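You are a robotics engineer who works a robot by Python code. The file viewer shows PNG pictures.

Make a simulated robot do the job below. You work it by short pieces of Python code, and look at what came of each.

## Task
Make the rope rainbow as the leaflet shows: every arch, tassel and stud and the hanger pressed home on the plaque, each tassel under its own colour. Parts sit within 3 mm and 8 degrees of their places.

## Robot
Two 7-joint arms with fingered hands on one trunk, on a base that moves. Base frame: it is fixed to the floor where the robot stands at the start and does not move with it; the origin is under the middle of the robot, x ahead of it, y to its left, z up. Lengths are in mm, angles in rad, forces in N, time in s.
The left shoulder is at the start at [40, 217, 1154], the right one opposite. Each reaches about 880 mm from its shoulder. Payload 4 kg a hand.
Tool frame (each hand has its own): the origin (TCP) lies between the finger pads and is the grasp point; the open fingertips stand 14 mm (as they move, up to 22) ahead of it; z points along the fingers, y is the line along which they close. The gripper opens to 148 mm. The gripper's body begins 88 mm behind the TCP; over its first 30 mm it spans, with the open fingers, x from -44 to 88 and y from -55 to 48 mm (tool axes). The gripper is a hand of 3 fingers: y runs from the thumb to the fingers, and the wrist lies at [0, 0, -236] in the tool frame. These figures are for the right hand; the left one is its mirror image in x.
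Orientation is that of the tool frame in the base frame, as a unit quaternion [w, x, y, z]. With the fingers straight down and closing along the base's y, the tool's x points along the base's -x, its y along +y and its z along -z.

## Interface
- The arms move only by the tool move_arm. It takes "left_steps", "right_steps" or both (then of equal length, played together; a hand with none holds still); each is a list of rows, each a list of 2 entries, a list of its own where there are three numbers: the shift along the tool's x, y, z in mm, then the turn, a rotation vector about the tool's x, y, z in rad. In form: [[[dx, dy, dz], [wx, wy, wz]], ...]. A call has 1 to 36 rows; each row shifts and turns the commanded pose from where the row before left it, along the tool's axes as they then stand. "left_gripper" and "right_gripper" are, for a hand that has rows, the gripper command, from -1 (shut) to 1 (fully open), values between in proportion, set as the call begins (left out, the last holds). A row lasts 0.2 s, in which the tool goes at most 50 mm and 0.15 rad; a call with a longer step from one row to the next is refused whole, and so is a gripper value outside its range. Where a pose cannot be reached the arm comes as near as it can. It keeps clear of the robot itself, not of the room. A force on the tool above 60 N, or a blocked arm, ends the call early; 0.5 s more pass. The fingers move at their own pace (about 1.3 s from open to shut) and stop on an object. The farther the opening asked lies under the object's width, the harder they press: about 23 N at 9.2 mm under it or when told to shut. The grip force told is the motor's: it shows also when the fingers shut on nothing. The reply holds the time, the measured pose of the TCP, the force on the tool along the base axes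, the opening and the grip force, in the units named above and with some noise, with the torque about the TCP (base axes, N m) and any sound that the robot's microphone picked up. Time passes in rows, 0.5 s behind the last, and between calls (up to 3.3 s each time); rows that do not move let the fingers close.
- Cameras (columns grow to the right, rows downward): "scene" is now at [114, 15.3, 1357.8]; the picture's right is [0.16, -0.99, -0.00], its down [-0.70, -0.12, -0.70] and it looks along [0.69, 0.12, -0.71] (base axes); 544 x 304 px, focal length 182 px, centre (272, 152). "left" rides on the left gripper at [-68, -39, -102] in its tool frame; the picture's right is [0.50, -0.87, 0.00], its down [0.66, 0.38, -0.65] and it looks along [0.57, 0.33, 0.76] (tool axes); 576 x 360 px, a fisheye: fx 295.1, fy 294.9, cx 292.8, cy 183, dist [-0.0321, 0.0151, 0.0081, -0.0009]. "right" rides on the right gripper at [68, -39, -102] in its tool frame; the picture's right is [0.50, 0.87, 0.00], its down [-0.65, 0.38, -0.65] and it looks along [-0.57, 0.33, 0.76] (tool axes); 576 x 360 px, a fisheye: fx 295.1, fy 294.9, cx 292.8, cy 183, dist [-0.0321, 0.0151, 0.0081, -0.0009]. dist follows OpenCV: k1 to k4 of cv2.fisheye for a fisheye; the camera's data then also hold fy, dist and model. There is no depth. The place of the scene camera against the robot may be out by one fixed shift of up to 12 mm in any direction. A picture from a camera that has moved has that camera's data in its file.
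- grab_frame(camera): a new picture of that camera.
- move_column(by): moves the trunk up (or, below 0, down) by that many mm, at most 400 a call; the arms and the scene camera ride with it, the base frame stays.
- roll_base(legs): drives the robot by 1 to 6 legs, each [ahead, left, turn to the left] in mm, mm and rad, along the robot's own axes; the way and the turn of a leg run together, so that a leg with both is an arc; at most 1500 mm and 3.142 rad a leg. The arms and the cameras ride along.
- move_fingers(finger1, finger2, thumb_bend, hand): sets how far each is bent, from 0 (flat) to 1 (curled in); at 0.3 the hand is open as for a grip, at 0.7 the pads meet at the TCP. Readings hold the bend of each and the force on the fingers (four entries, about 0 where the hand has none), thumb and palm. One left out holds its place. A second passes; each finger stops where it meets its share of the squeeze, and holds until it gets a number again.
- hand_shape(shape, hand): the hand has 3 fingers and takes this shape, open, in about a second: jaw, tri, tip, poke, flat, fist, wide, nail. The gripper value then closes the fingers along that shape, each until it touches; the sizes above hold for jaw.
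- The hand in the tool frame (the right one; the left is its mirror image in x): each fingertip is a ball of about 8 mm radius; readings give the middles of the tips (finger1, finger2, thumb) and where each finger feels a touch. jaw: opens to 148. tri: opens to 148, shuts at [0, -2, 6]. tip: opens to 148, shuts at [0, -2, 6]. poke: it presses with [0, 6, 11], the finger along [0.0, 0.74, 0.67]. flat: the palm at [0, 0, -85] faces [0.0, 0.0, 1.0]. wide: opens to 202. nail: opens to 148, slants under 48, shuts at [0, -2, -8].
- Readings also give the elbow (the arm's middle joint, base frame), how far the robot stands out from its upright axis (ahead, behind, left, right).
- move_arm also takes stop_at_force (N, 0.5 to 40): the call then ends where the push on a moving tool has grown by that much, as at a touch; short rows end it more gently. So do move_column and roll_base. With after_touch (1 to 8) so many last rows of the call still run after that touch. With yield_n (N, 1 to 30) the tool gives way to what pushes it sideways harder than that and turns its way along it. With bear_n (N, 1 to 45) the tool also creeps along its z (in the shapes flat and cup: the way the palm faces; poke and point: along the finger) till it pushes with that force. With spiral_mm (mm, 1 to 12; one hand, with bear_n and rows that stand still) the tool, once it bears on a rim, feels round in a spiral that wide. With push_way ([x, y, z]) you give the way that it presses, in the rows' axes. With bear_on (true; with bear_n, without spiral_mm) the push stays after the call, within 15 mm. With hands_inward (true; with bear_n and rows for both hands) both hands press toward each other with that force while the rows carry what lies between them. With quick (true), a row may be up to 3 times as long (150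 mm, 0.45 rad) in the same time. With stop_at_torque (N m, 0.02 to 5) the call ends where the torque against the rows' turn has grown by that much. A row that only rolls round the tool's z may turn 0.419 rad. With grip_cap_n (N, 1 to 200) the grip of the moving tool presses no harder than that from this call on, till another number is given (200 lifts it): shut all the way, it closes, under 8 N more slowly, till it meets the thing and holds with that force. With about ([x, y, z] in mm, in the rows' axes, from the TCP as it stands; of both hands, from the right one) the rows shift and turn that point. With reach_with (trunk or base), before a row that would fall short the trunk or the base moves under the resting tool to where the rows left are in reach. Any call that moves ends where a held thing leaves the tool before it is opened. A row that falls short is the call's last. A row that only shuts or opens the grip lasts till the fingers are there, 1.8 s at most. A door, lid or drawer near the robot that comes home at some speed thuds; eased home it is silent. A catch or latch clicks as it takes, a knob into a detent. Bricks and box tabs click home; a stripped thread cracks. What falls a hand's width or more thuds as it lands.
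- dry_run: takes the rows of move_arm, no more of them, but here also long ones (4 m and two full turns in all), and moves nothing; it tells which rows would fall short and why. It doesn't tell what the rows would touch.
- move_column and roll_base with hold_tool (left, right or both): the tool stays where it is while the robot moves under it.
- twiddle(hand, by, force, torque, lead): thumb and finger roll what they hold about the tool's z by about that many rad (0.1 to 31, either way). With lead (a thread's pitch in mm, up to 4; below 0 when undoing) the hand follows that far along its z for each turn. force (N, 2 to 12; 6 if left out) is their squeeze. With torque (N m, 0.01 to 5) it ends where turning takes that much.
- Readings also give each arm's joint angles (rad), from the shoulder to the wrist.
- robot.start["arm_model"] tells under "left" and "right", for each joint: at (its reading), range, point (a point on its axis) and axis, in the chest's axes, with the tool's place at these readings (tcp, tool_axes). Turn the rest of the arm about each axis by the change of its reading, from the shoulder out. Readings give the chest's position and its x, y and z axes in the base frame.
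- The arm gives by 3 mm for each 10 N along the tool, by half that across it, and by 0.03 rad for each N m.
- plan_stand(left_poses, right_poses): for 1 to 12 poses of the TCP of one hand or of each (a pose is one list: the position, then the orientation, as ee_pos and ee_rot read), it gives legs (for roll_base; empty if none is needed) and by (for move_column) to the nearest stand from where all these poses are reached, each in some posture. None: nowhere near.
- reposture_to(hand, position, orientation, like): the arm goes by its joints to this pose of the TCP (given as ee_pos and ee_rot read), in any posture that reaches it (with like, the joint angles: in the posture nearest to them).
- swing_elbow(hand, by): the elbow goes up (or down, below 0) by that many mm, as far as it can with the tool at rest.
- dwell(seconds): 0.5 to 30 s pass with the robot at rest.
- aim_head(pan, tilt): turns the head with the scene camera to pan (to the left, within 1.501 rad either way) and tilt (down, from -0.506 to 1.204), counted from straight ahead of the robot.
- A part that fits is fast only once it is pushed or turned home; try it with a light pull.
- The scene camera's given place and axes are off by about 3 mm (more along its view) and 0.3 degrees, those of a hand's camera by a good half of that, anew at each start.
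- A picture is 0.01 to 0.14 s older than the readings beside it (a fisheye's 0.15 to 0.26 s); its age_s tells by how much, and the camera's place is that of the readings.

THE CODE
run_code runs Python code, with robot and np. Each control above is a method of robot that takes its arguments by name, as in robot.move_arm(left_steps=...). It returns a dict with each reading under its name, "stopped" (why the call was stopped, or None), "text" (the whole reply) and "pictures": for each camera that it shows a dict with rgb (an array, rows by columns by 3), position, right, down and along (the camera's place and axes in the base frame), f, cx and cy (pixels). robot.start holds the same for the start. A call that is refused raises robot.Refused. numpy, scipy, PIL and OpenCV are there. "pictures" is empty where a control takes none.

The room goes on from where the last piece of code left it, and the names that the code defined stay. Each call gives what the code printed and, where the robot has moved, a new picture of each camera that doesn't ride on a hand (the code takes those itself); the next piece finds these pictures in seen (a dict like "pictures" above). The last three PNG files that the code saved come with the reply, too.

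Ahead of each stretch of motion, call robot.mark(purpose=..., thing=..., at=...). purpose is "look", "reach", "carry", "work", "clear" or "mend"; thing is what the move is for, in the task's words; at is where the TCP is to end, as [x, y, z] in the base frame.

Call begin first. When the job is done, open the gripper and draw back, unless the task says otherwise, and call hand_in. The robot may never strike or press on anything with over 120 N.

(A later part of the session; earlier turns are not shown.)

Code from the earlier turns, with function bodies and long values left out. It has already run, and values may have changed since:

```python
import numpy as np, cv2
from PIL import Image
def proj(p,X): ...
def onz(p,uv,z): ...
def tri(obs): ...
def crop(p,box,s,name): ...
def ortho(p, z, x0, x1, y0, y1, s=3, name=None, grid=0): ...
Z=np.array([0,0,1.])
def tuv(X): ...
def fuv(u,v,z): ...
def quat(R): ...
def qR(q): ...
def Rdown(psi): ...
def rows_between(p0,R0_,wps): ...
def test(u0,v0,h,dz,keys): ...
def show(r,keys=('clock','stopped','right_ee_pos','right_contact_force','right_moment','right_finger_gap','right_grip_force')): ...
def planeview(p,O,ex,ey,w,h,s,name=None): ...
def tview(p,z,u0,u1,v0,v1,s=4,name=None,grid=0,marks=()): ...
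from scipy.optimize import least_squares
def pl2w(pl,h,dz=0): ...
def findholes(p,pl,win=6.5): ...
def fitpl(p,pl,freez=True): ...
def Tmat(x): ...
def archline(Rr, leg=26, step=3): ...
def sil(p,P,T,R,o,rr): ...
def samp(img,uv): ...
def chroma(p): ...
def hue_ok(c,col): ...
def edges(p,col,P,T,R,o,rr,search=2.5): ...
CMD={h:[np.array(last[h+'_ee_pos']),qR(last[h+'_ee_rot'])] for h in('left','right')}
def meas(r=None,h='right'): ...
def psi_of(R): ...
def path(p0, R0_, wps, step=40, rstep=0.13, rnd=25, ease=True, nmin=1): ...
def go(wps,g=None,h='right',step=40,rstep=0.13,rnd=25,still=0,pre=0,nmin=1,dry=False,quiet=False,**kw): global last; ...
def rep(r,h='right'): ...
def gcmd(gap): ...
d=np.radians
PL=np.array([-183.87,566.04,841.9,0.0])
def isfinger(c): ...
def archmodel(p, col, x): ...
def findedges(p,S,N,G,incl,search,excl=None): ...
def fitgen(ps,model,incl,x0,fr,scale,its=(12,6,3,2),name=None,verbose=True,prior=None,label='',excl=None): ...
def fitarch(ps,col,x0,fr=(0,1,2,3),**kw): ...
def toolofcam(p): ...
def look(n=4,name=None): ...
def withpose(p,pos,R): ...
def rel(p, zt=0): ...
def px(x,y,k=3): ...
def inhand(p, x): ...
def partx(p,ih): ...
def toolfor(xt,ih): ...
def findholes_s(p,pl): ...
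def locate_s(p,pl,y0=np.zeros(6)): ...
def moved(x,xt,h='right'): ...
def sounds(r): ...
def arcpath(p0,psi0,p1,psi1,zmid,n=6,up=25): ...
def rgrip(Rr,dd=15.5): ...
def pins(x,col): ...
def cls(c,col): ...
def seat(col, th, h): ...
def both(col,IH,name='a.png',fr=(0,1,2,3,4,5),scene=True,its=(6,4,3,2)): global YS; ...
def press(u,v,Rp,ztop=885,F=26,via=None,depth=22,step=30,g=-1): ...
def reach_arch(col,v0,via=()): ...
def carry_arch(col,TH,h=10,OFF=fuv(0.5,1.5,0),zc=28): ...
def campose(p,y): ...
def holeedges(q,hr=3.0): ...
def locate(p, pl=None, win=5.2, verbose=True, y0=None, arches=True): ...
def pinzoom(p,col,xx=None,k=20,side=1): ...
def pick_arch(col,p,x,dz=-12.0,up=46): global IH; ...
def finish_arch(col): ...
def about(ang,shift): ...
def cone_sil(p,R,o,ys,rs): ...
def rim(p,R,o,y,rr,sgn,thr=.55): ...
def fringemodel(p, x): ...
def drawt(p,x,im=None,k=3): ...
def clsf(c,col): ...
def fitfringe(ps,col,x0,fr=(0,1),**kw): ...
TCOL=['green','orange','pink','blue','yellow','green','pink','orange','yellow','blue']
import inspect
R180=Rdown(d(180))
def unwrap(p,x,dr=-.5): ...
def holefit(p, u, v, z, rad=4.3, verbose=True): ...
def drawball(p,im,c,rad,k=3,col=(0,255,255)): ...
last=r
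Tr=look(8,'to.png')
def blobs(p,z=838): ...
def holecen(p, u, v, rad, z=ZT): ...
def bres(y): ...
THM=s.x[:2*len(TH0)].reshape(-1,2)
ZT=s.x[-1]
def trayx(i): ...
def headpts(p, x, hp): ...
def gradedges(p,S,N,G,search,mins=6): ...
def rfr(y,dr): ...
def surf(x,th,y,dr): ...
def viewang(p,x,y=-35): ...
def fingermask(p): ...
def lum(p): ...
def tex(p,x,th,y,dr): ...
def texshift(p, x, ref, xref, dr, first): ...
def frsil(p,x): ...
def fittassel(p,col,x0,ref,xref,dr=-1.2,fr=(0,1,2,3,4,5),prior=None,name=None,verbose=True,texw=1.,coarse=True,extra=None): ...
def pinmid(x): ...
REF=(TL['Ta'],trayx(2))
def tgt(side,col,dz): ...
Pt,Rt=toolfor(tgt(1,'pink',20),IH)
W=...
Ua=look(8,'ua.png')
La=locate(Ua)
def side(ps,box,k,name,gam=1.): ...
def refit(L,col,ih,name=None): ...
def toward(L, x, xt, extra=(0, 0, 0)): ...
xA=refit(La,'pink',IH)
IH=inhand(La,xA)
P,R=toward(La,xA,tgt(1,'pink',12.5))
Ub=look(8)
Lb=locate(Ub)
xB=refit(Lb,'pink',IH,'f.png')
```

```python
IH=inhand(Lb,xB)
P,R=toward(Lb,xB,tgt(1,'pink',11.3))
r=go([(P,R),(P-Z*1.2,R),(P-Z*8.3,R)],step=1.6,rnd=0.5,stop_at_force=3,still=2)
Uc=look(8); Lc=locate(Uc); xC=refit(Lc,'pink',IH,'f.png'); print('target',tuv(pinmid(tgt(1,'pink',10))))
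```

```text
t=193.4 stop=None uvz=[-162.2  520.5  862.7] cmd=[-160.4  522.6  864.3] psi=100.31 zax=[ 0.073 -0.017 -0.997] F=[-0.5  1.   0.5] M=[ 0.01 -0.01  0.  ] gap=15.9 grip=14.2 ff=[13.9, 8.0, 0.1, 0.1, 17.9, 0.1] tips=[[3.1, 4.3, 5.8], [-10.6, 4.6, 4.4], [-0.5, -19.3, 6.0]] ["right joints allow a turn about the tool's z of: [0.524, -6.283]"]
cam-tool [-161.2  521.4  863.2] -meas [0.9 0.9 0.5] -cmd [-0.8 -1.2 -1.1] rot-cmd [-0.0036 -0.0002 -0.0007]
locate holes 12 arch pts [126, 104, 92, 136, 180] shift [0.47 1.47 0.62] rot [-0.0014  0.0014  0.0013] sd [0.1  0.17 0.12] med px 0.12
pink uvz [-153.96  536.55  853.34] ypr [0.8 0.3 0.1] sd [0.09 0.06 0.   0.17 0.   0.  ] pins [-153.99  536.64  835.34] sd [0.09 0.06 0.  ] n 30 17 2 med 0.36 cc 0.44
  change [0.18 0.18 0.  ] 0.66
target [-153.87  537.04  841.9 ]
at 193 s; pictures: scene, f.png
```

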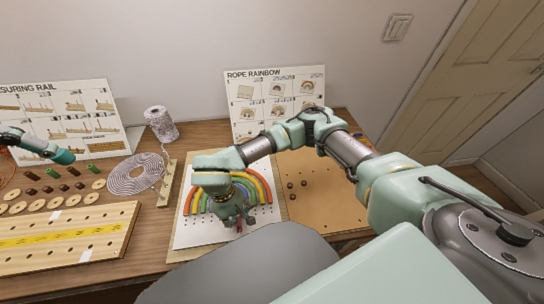

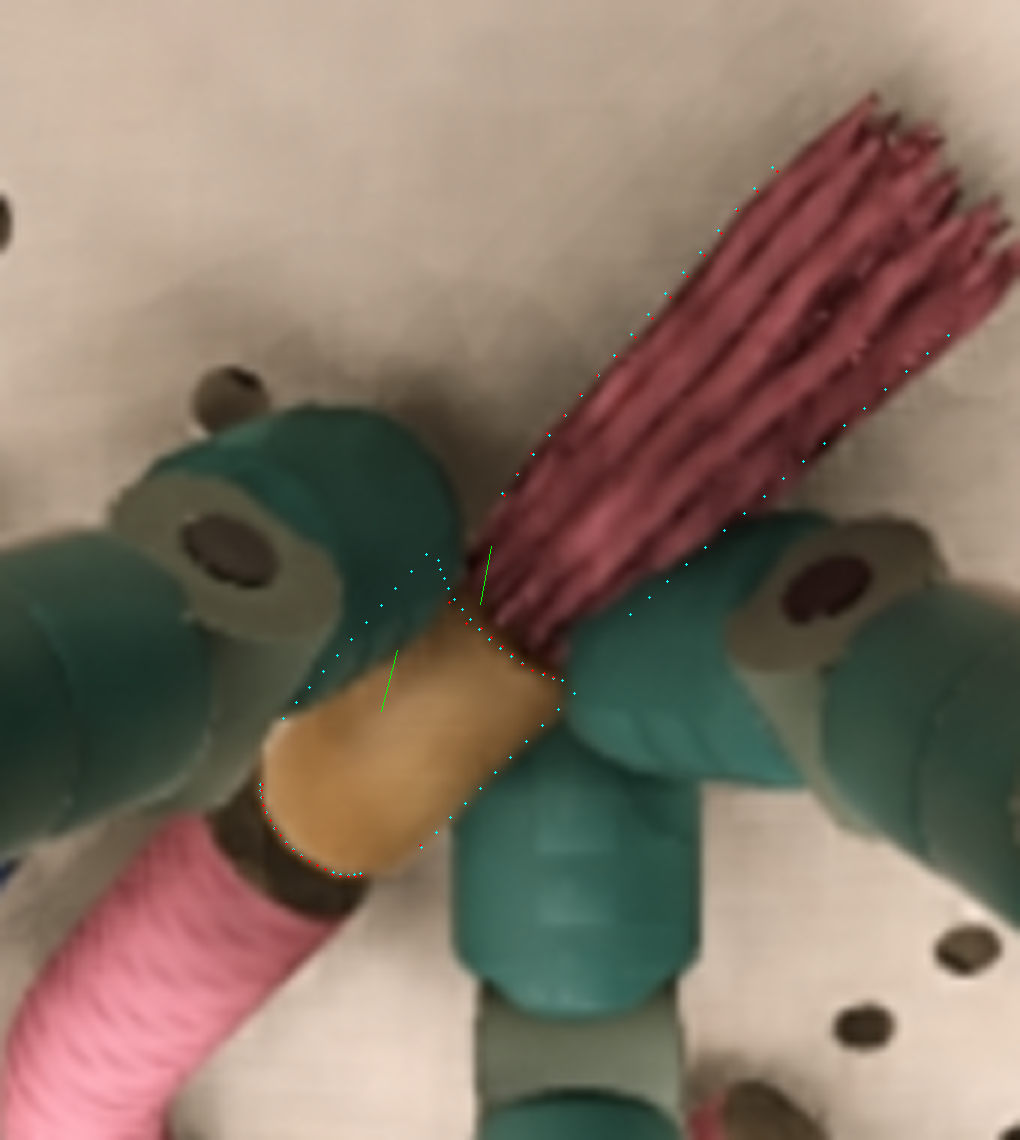

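```python
def cmdfor(L,u,v,z,R,off=(-1.9,-2,0)):
    # commanded TCP that puts the tool point 'off' (virtual tool frame) over u,v with the virtual TCP at height z
    dlt=L['cmd'][0]-toolofcam(L)[0]; P=fuv(u,v,0)-R@np.array(off,float); P[2]=z; return P+dlt
R90=Rdown(d(90))
robot.mark(purpose='clear',thing='pink tassel',at=(CMD['right'][0]+Z*20).tolist())
c,Rc=CMD['right']
r=go([(c+Z*1,Rc),(c+Z*20,Rc)],g=gcmd(30),step=8,rnd=2,pre=2)
Ud=look(6,'ud.png'); Ld=locate(Ud)
xD=fittassel(Ld,'pink',tgt(1,'pink',1),*REF,coarse=False,texw=.3,fr=(0,1,2,3,4),name='f.png')
```

```text
t=195.8 stop=None uvz=[-161.2  520.6  882. ] cmd=[-160.4  522.6  884.3] psi=100.31 zax=[ 0.073 -0.017 -0.997] F=[-0.8 -0.1  0.1] M=[0.02 0.02 0.03] gap=30.2 grip=0.0 ff=[0.0, 0.0, 0.0, 0.0, 0.0, 0.0] tips=[[19.5, 12.0, 6.2], [-19.9, 11.0, 5.4], [0.0, -22.9, 5.5]] ["right joints allow a turn about the tool's z of: [0.524, -6.283]"]
cam-tool [-161.2  521.4  881.7] -meas [-0.   0.8 -0.3] -cmd [-0.8 -1.2 -2.6] rot-cmd [-0.0054  0.0005  0.0006]
locate holes 16 arch pts [121, 117, 126, 150, 216] shift [ 1.05  1.   -0.61] rot [-0.0002  0.0012  0.0002] sd [0.11 0.17 0.13] med px 0.17
pink uvz [-152.39  533.34  855.45] ypr [ 3.1 -3.1  0. ] sd [0.25 0.47 0.77 0.17 0.52 0.  ] pins [-152.33  532.36  837.47] sd [0.26 0.61 0.78] n 44 34 9 med 0.44 cc 0.54
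at 196 s; pictures: scene, ud.png, f.png
```

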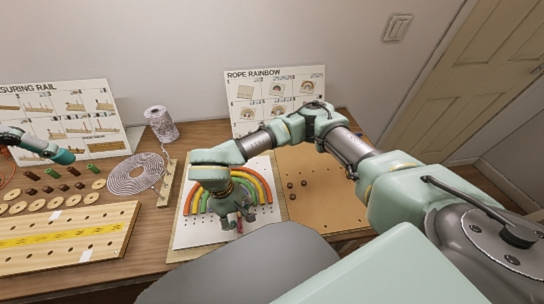

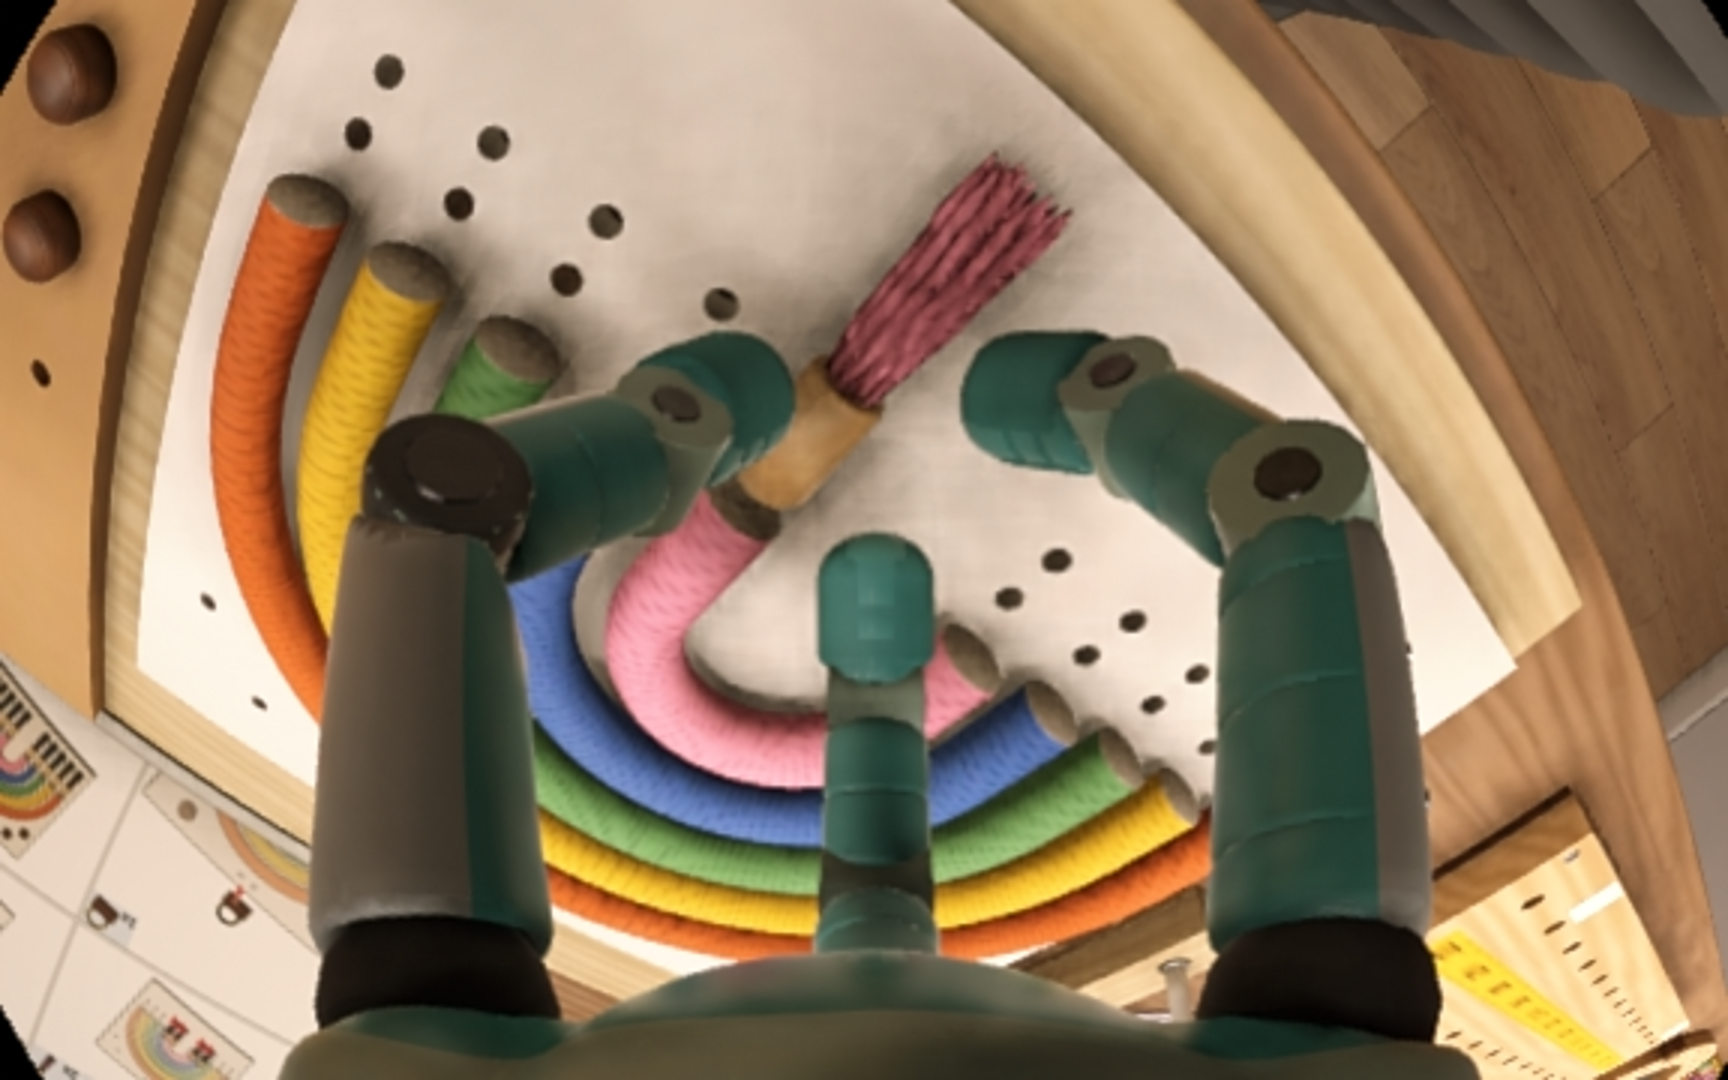

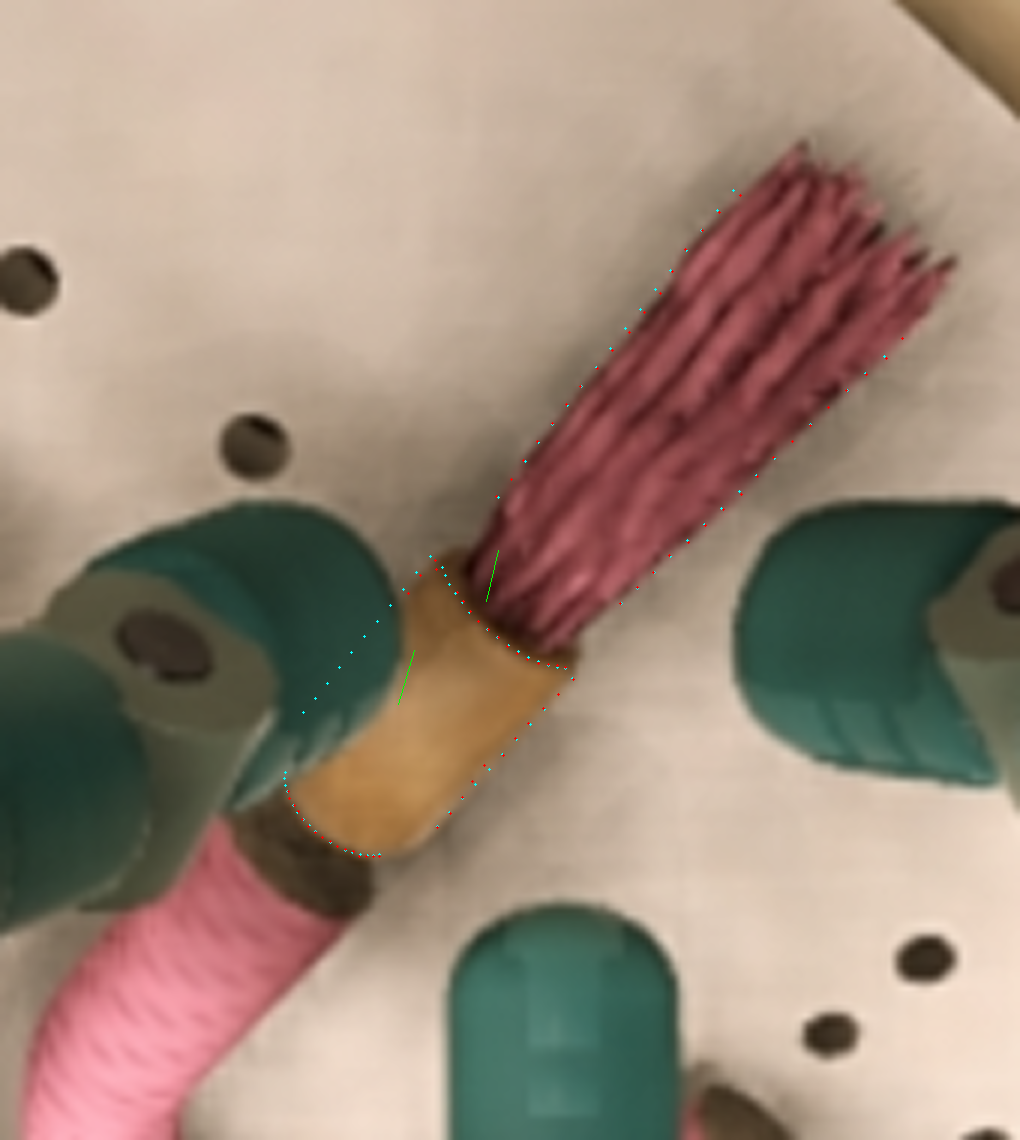

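```python
Rp=Rdown(d(95))
P=cmdfor(Ld,PL[0]+30,PL[1]-29,883,Rp); q=tuv(P)
robot.mark(purpose='work',thing='pink tassel',at=(P-Z*7).tolist())
r=go([(P+Z*1,Rp),(P,Rp)],g=-1,grip_cap_n=23,step=8,rnd=4,quiet=True)
r=go([(P-Z*22,Rp)],step=4.5,rnd=0,stop_at_force=26); print(sounds(r))
Ue=look(4,'ud.png')
```

```text
t=198.8 stop=stopped in row 6 (right hand): the force on the tool changed by as much as was asked; the commanded pose now lies on the row's line, as far along as the tool got uvz=[-158.   535.4  877.1] cmd=[-158.   535.4  877.1] psi=95.08 zax=[ 0.     0.002 -1.   ] F=[0.3 0.4 3.4] M=[0.   0.   0.02] gap=0.1 grip=13.4 ff=[0.1, 0.0, 0.1, 0.0, 0.0, 0.1] tips=[[5.9, 2.7, 6.2], [-4.8, 4.0, 5.3], [-0.3, -6.8, 6.1]] ["right joints allow a turn about the tool's z of: [0.349, -6.283]", 'heard: snap', "stopped in row 6 (right hand): the force on the tool changed by as much as was asked; the commanded pose now lies on the row's line, as far along as the tool got"]
['heard: snap']
cam-tool [-158.9  535.3  877.1] -meas [-0.9 -0.1 -0. ] -cmd [-0.9 -0.1 -0. ] rot-cmd [ 0.004  -0.     -0.0005]
at 199 s; pictures: scene, ud.png
```

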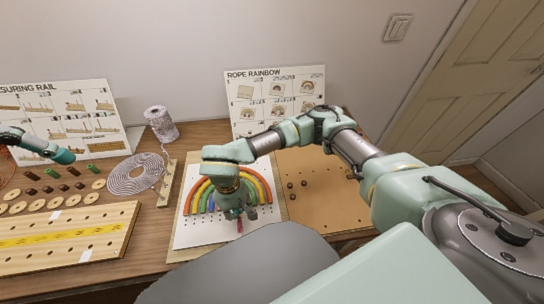

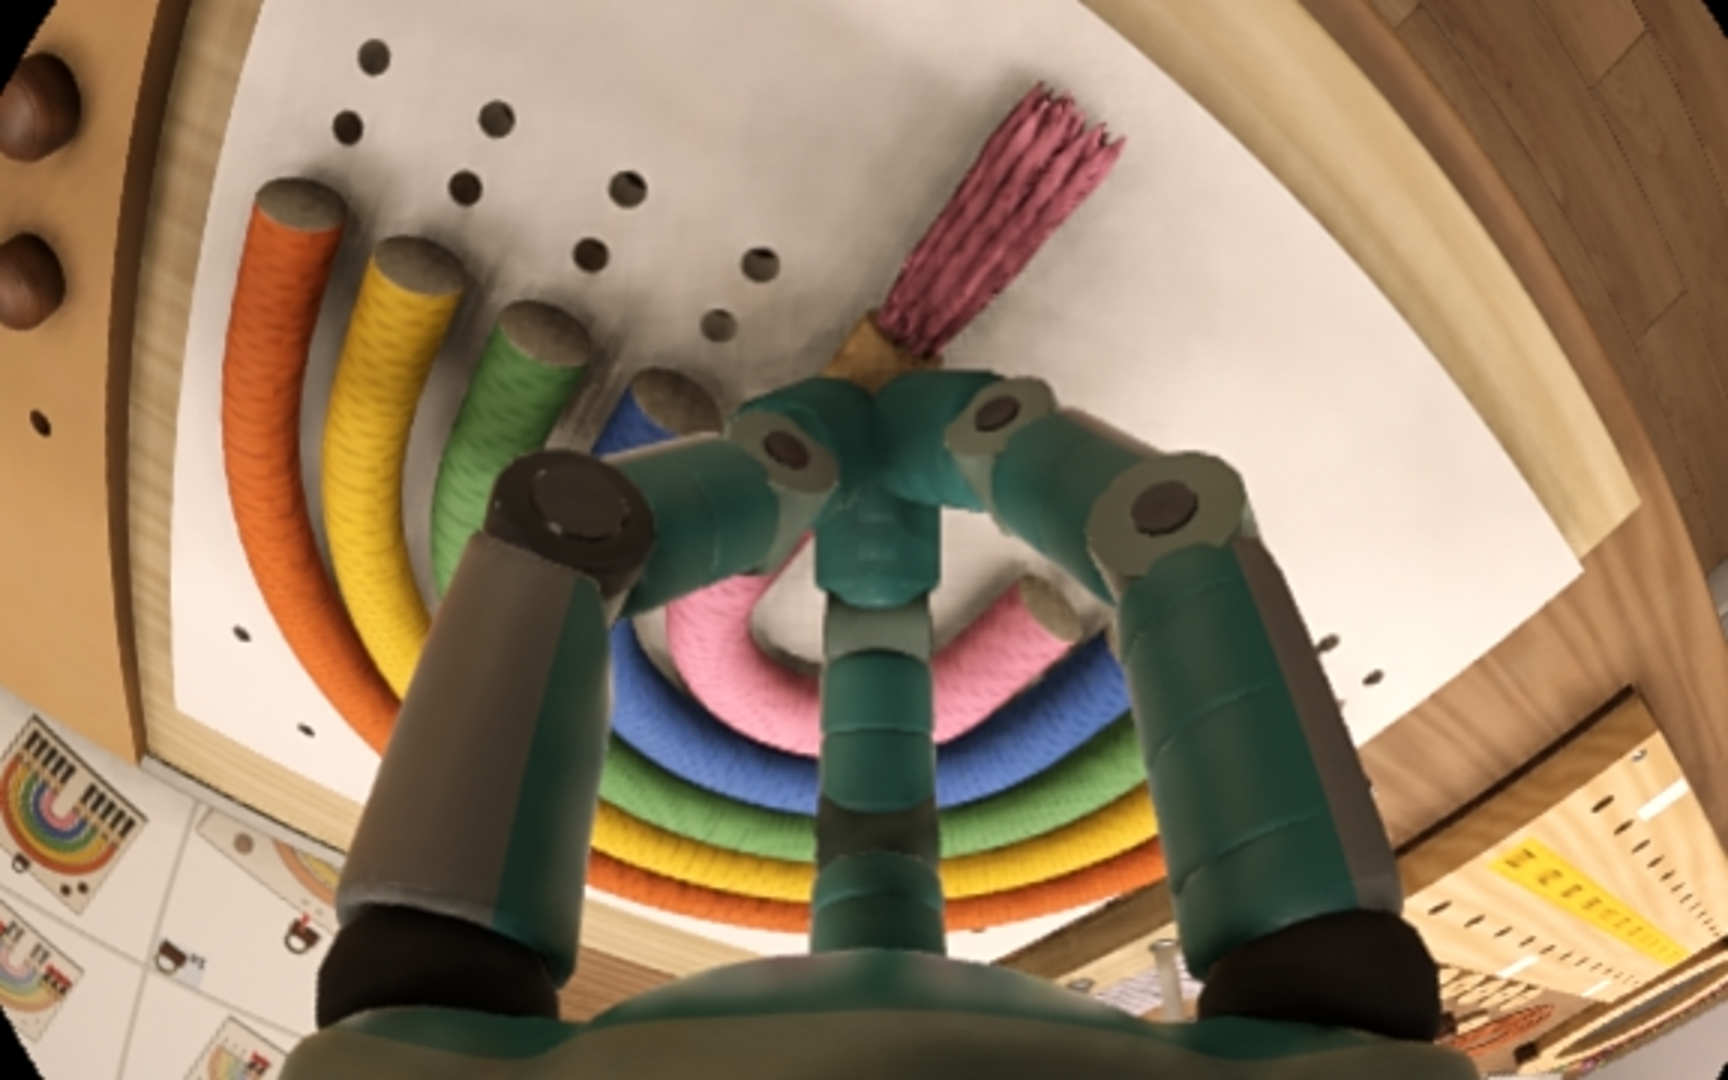

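```python
TRAYH=[list(h) for h in THM]; TRAYH[8]=[53.1,458.4]
def locate_t(p,verbose=True):
    y=np.zeros(6)
    for it in range(2):
        q=campose(p,y); ob=[(fuv(h[0],h[1],ZT),holecen(q,h[0],h[1],4.4,ZT)) for h in TRAYH]; ob=[o for o in ob if o[1] is not None]
        if not ob: print('no tray holes'); return p
        X=np.array([o[0] for o in ob]); c=np.array([o[1] for o in ob])
        s=least_squares(lambda y:np.r_[((proj(campose(p,y),X)-c)/.15).ravel(),y[:3]/2,y[3:]/.0018],y,loss='soft_l1',x_scale=[1,1,1,.002,.002,.002]); y=s.x
    if verbose: print('tray holes',len(ob),'shift',tuv(y[:3]).round(2),'sd',np.sqrt(np.diag(np.linalg.inv(s.jac.T@s.jac)))[:3].round(2),'rms px',(np.sqrt(np.mean(s.fun[:-6]**2))*.15).round(2))
    return campose(p,y)
def ihstart(side):
    rho,za=(d(10),15.6) if side<0 else (d(-4),14.4)
    by=np.array([-1.,0,0]); bz=np.array([0,-np.sin(rho),-np.cos(rho)]); return np.array([-8.9,-5.3,za]),np.c_[np.cross(by,bz),by,bz]
def hover_tassel(i,side,dry=False):
    P,R=toolfor(trayx(i),ihstart(side)); q=tuv(P); c,Rc=CMD['right']; cq=tuv(c); vm=max(600,(q[1]+cq[1])/2+20)
    W=[(c+Z*22,Rc)]
    if cq[0]<-120: W+=[(fuv(-70,(cq[1]+vm)/2+5,912),Rdown(d(110)))]
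    W+=[(fuv(100,vm,915),Rdown(d(137))),(fuv(280,(vm+2*q[1])/3,905),Rdown(d(168))),(P+Z*24+fuv(1,.5,0),R)]
    if dry: return go(W,dry=True)
    robot.mark(purpose='reach',thing=TCOL[i]+' tassel',at=P.tolist())
    return go(W,g=gcmd(35),step=42,rnd=25,still=2)
CMD['right'][1]=Rp
hover_tassel(6,-1,dry=True)
r=hover_tassel(6,-1)
A1=locate_t(look(8,'ua.png')); x1=fittassel(A1,'pink',trayx(6),*REF,coarse=False,name='f.png'); print(trayx(6)[:3],inhand(A1,x1)[0])
```

```text
16 every row is in reach
right fingertips at the last pose, as now bent (base frame): [[771.0, -139.0, 876.0], [768.0, -129.0, 876.0], [779.0, -131.0, 878.0]]
t=203.2 stop=None uvz=[363.3 693.6 881.8] cmd=[361.1 695.4 885.1] psi=180.04 zax=[-0.001  0.167 -0.986] F=[-1.3 -0.  -0.6] M=[0.02 0.03 0.01] gap=35.1 grip=0.0 ff=[0.0, 0.0, 0.0, 0.0, 0.0, 0.1] tips=[[21.6, 12.5, 5.7], [-21.8, 13.1, 5.6], [0.0, -24.8, 5.7]] ["right joints allow a turn about the tool's z of: [2.793, -3.142]"]
cam-tool [364.  693.7 882.3] -meas [0.7 0.1 0.5] -cmd [ 2.9 -1.7 -2.8] rot-cmd [-0.0105  0.0046  0.0028]
tray holes 4 shift [ 0.35 -0.18  0.04] sd [0.58 0.59 0.84] rms px 0.04
pink uvz [351.64 703.18 847.5 ] ypr [90.  -0.9 -4. ] sd [0.37 0.09 0.55 0.12 0.5  0.79] pins [351.93 704.44 829.55] sd [0.5  0.28 0.56] n 42 33 18 med 0.5 cc 0.79
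[351.25       702.84       846.63128886] [-12.60130982  -3.8296978   35.99231271]
at 203 s; pictures: scene, ua.png, f.png
```

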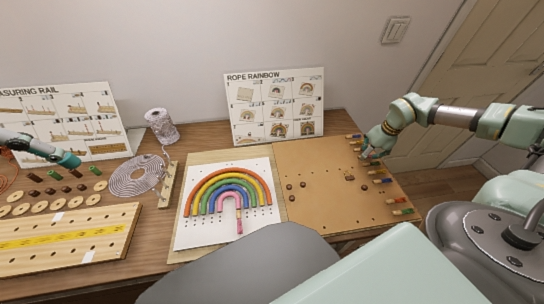

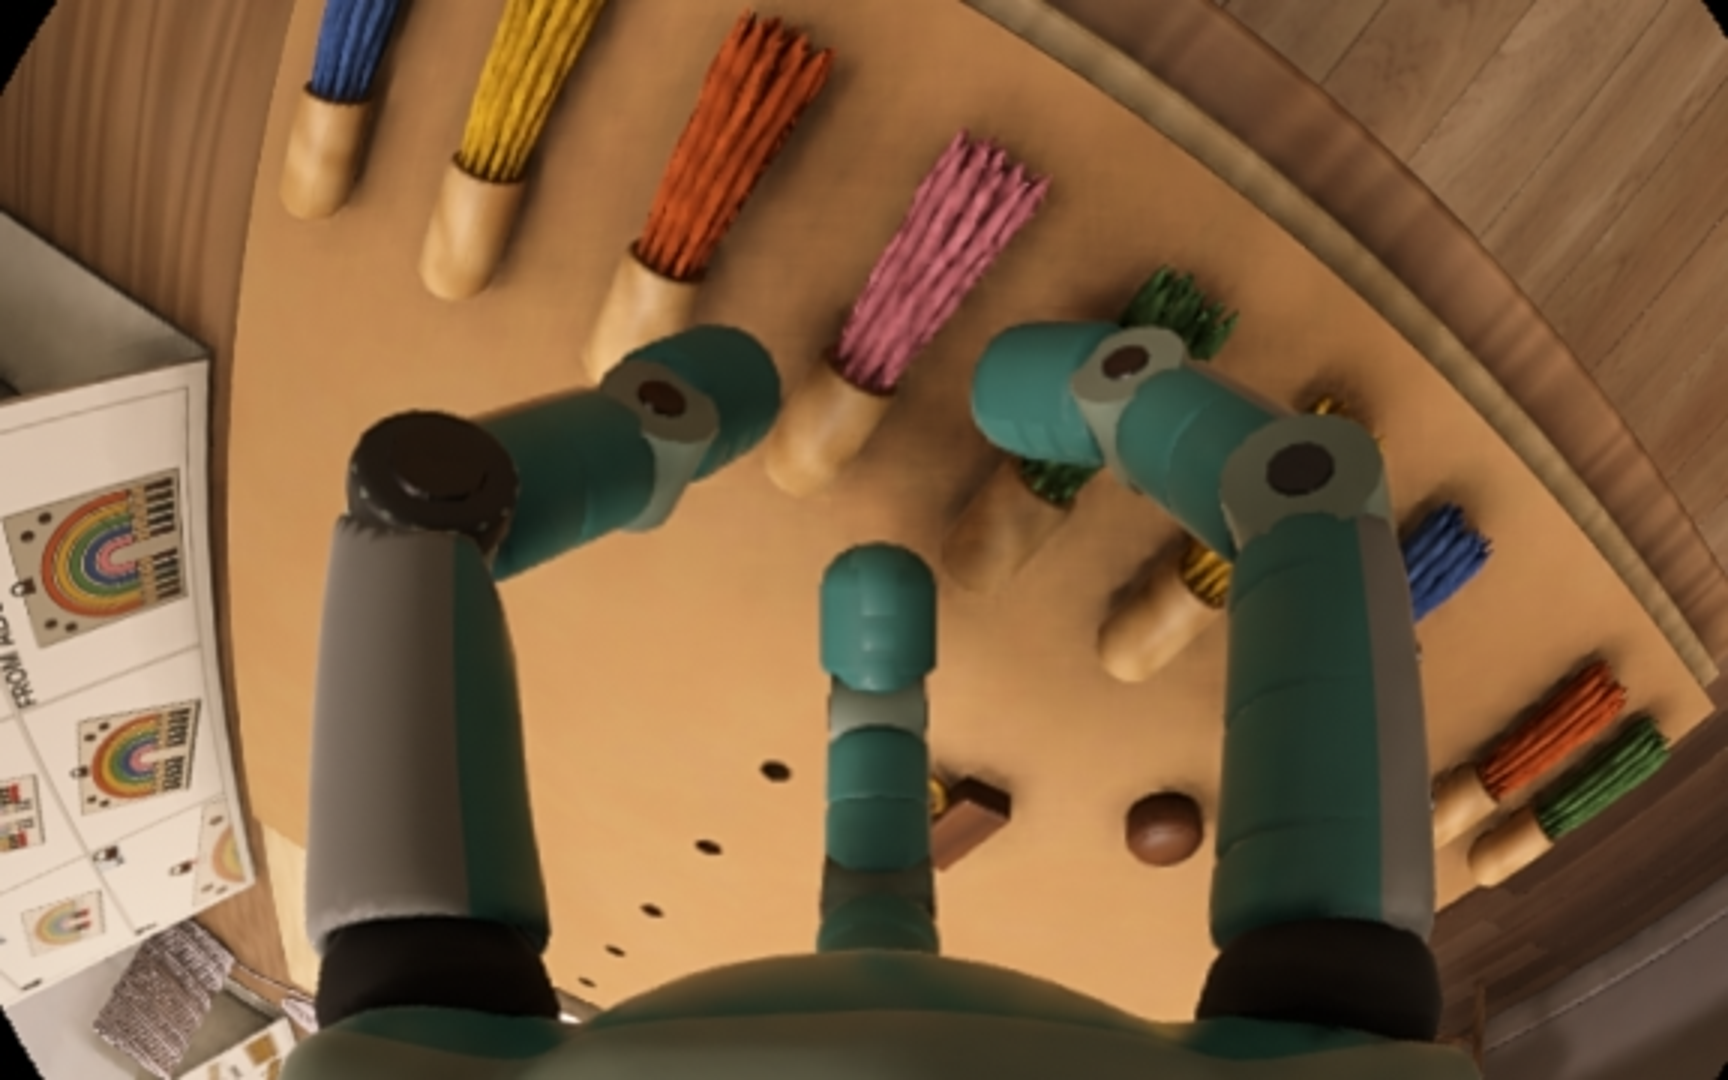

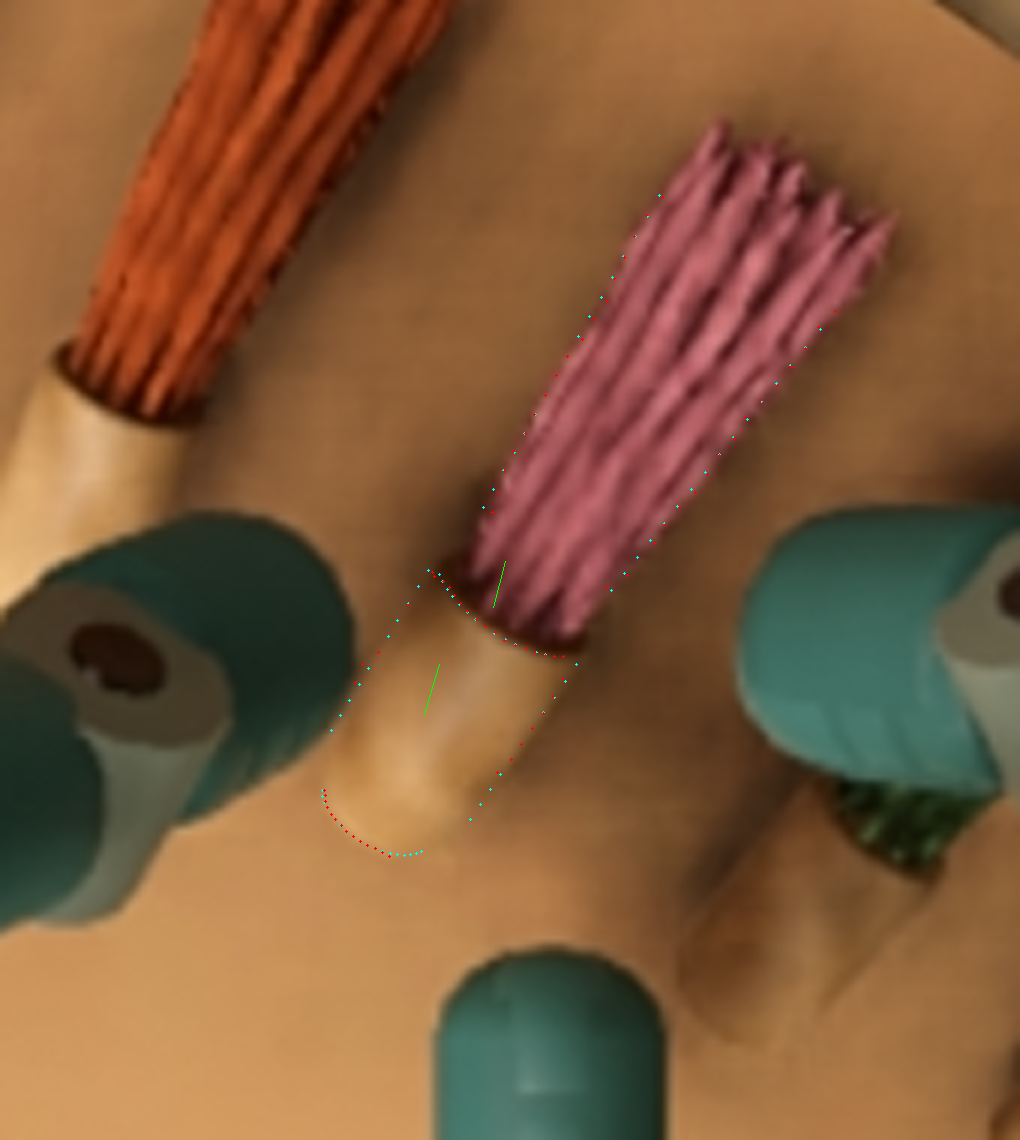

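```python
def descend_tassel(A,i,side,du=1.3):
    x=fittassel(A,TCOL[i],trayx(i),A,trayx(i),coarse=False,texw=0,fr=(0,1),verbose=False) if False else trayx(i)
    P,R=toolfor(x,ihstart(side)); tp,Rt=toolofcam(A); c,Rc=A['cmd']
    Pc=c+(P-tp)+fuv(du,0,0); Rn=R@Rt.T@Rc
    r=go([(Pc+Z*13,Rn),(Pc,Rn)],step=6,rnd=4,stop_at_force=4,still=2)
    if r['stopped']: CMD['right'][1]=Rn
    B=locate_t(look(8)); xb=fitref(B,i); print('in hand',inhand(B,xb)[0].round(2),'want',ihstart(side)[0]); return B,xb
def fitref(B,i,name=None):
    # untouched tassel: level, unrolled; place from the head's edges and the fringe outline
    x0=trayx(i); x=fittassel(B,TCOL[i],x0,*REFS,coarse=False,texw=0,fr=(0,1,2,3),prior=[20,20,.4,.01,1,1],name=name); return x
REFS=REF
_old=fittassel
src=inspect.getsource(fittassel).replace("e=findedges(ref,*frsil(ref,xref),lambda c:clsf(c,col),3)","e=findedges(ref,*frsil(ref,xref),lambda c:clsf(c,'pink' if ref is REF[0] else col),3)").replace("dr=-1.2","dr=-1.8")
open('ft.py','w').write(src); exec(compile(src,'ft.py','exec'))
B1,xb1=descend_tassel(A1,6,-1); crop(B1,(0,0,576,360),3,'ua.png')
```

```text
t=204.8 stop=None uvz=[359.6 694.9 861.1] cmd=[358.2 696.8 863.8] psi=180.04 zax=[-0.001  0.177 -0.984] F=[ 0.5  0.9 -1.5] M=[ 0.   -0.03  0.  ] gap=35.1 grip=0.0 ff=[0.2, 0.0, 0.0, 0.0, 0.1, 0.0] tips=[[21.6, 12.5, 5.7], [-21.8, 13.1, 5.6], [0.0, -24.8, 5.7]] ["right joints allow a turn about the tool's z of: [2.793, -3.142]"]
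cam-tool [359.  696.3 861.1] -meas [-0.6  1.4 -0. ] -cmd [ 0.9 -0.5 -2.7] rot-cmd [-0.0049  0.0074  0.0056]
tray holes 4 shift [ 0.   -1.15  0.06] sd [0.61 0.63 0.8 ] rms px 0.04
pink uvz [351.06 703.02 846.8 ] ypr [90.  0.  0.] sd [0.21 0.07 0.3  0.1  0.   0.  ] pins [351.06 703.02 828.8 ] sd [0.21 0.07 0.3 ] n 45 34 0 med 0.29 cc None
in hand [-7.95 -5.17 15.51] want [-8.9 -5.3 15.6]
at 205 s; pictures: scene, ua.png
```

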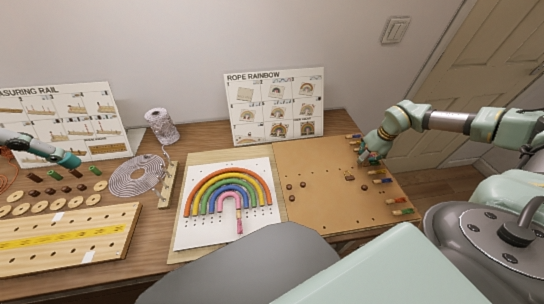

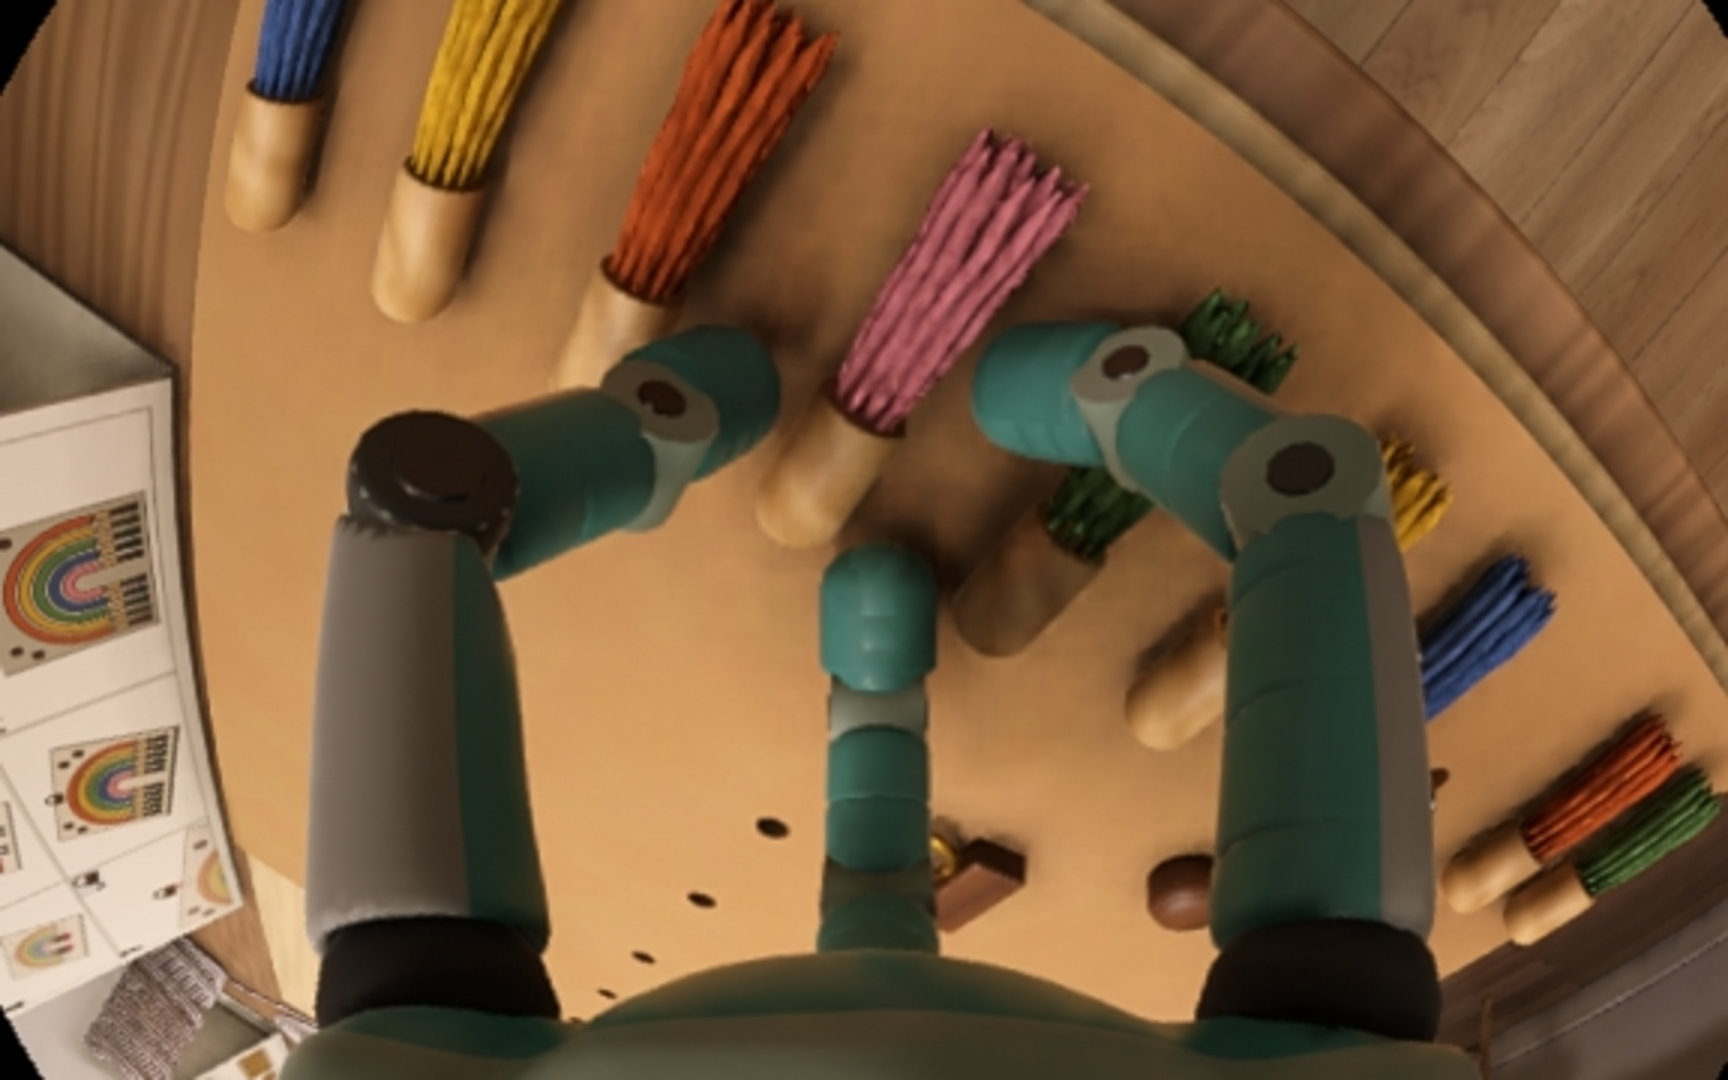

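```python
def heights(ih):
    # fingertip centres above the tassel's axis, in its own frame (x lateral, y along, z up)
    return [(ih[1].T@(np.array(t)+[-1.9,1.2,6]-ih[0])).round(1).tolist() for t in last['right_fingertips']]
def close_tassel(B,xb,i,cap=14):
    r=go([tuple(CMD['right'])],g=-1,grip_cap_n=cap,still=4); print(r.get('right_touch'),r['right_bend'])
    C=locate_t(look(8)); x0=xb+[0,0,1.5,-.08,0,.07]
    x=fittassel(C,TCOL[i],x0,B,xb,coarse=False,name='f.png'); ih=inhand(C,x); print('in hand',ih[0].round(2),'tips',heights(ih)); return C,x,ih
C1,xc1,IH=close_tassel(B1,xb1,6)
```

```text
t=206.8 stop=None uvz=[359.8 695.  861.5] cmd=[358.2 696.8 863.8] psi=180.04 zax=[-0.001  0.177 -0.984] F=[0.4 0.6 0.9] M=[ 0.01 -0.04  0.  ] gap=10.4 grip=14.0 ff=[14.1, 0.1, 0.0, 0.0, 13.5, 0.0] tips=[[4.7, 4.4, 5.8], [-6.1, 3.6, 4.6], [0.3, -20.6, 5.4]] ["right joints allow a turn about the tool's z of: [2.793, -3.142]"]
[[3.2, 0.5, 6.6], None, [0.4, -15.2, 8.5]] [0.7, 0.7, 0.64]
cam-tool [359.1 696.3 861.4] -meas [-0.6  1.4 -0.1] -cmd [ 1.  -0.4 -2.4] rot-cmd [-0.0041  0.0073  0.0056]
tray holes 6 shift [-0.16 -1.07  0.16] sd [0.49 0.34 0.55] rms px 0.23
pink uvz [352.86 705.26 850.09] ypr [ 85.2  -1.6 -25.5] sd [1.27 0.45 1.72 0.6  1.47 5.04] pins [353.94 712.94 833.85] sd [1.68 1.76 2.13] n 15 0 6 med 0.31 cc 0.66
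in hand [-6.12 -7.99 13.18] tips [[-12.2, -10.0, 4.3], [-11.8, 0.8, 5.9], [11.7, -3.7, -1.5]]
at 207 s; pictures: scene, f.png
```

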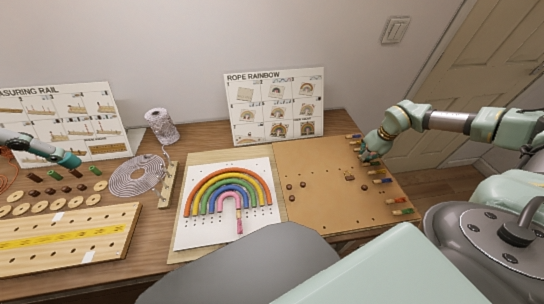

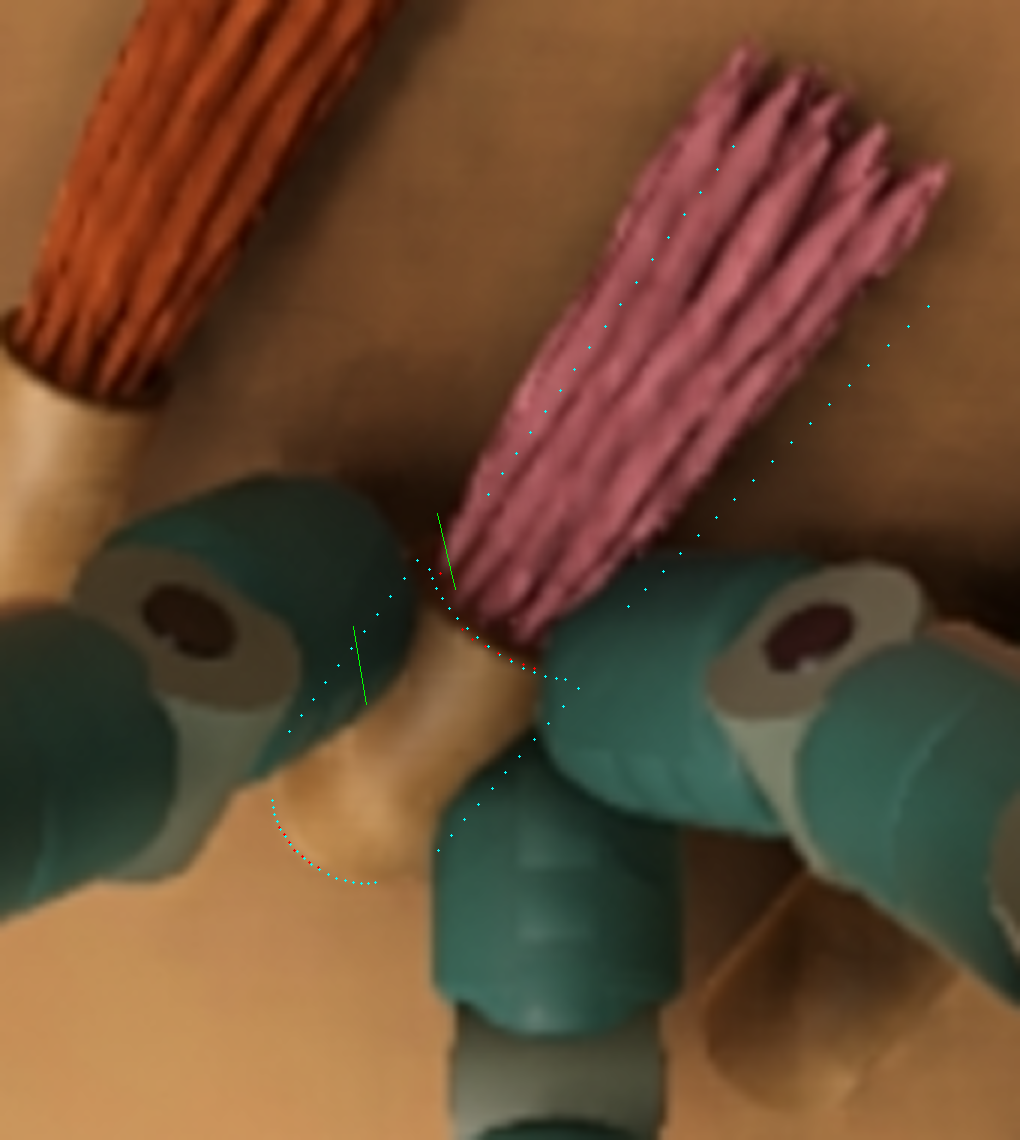

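```python
def fithold(C,col,B,xb,x0,name='f.png'):
    x=np.array(x0,float); f=fitfringe([C],col,list(x[:6]),fr=(0,1,3),verbose=False); x[[0,1,3]]=f[[0,1,3]]
    x=fittassel(C,col,x,B,xb,coarse=False,texw=0,fr=(0,1,3),verbose=False)
    _,sc=texshift(C,x,B,xb,-1.8,True); sc=np.array(sc); k=(sc[:,0]-.004*abs(sc[:,1])).argmax(); x[5]+=d(sc[k,1]); print('coarse roll',sc[k].round(2))
    return fittassel(C,col,x,B,xb,coarse=False,name=name)
xc1=fithold(C1,'pink',B1,xb1,xb1+[0,0,1,0,0,0]); IH=inhand(C1,xc1); print(IH[0].round(2),heights(IH))
C1b=locate_t(look(8)); xc1=fithold(C1b,'pink',B1,xb1,xc1); IH=inhand(C1b,xc1); print(IH[0].round(2),heights(IH))
```

```text
coarse roll [0.8 6. ]
pink uvz [351.74 706.02 848.45] ypr [88.7 -0.9  7.3] sd [0.31 0.11 0.44 0.16 0.49 0.83] pins [351.98 703.72 830.59] sd [0.45 0.29 0.44] n 19 31 18 med 0.64 cc 0.83
[-7.23 -8.44 14.94] [[-14.1, -10.4, -1.4], [-13.9, 0.4, 0.2], [9.5, -5.5, 6.6]]
cam-tool [359.1 696.3 861.4] -meas [-0.6  1.4 -0.1] -cmd [ 1.  -0.4 -2.4] rot-cmd [-0.0041  0.0073  0.0056]
tray holes 6 shift [-0.16 -1.08  0.16] sd [0.49 0.34 0.55] rms px 0.23
coarse roll [0.81 0.  ]
pink uvz [351.8  705.9  848.59] ypr [88.9 -0.9  7.5] sd [0.31 0.12 0.44 0.18 0.49 0.85] pins [352.03 703.54 830.75] sd [0.45 0.3  0.45] n 19 31 18 med 0.66 cc 0.83
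[-7.17 -8.35 14.78] [[-14.0, -10.3, -1.6], [-13.8, 0.5, -0.0], [9.6, -5.5, 6.5]]
at 207 s; pictures: f.png
```

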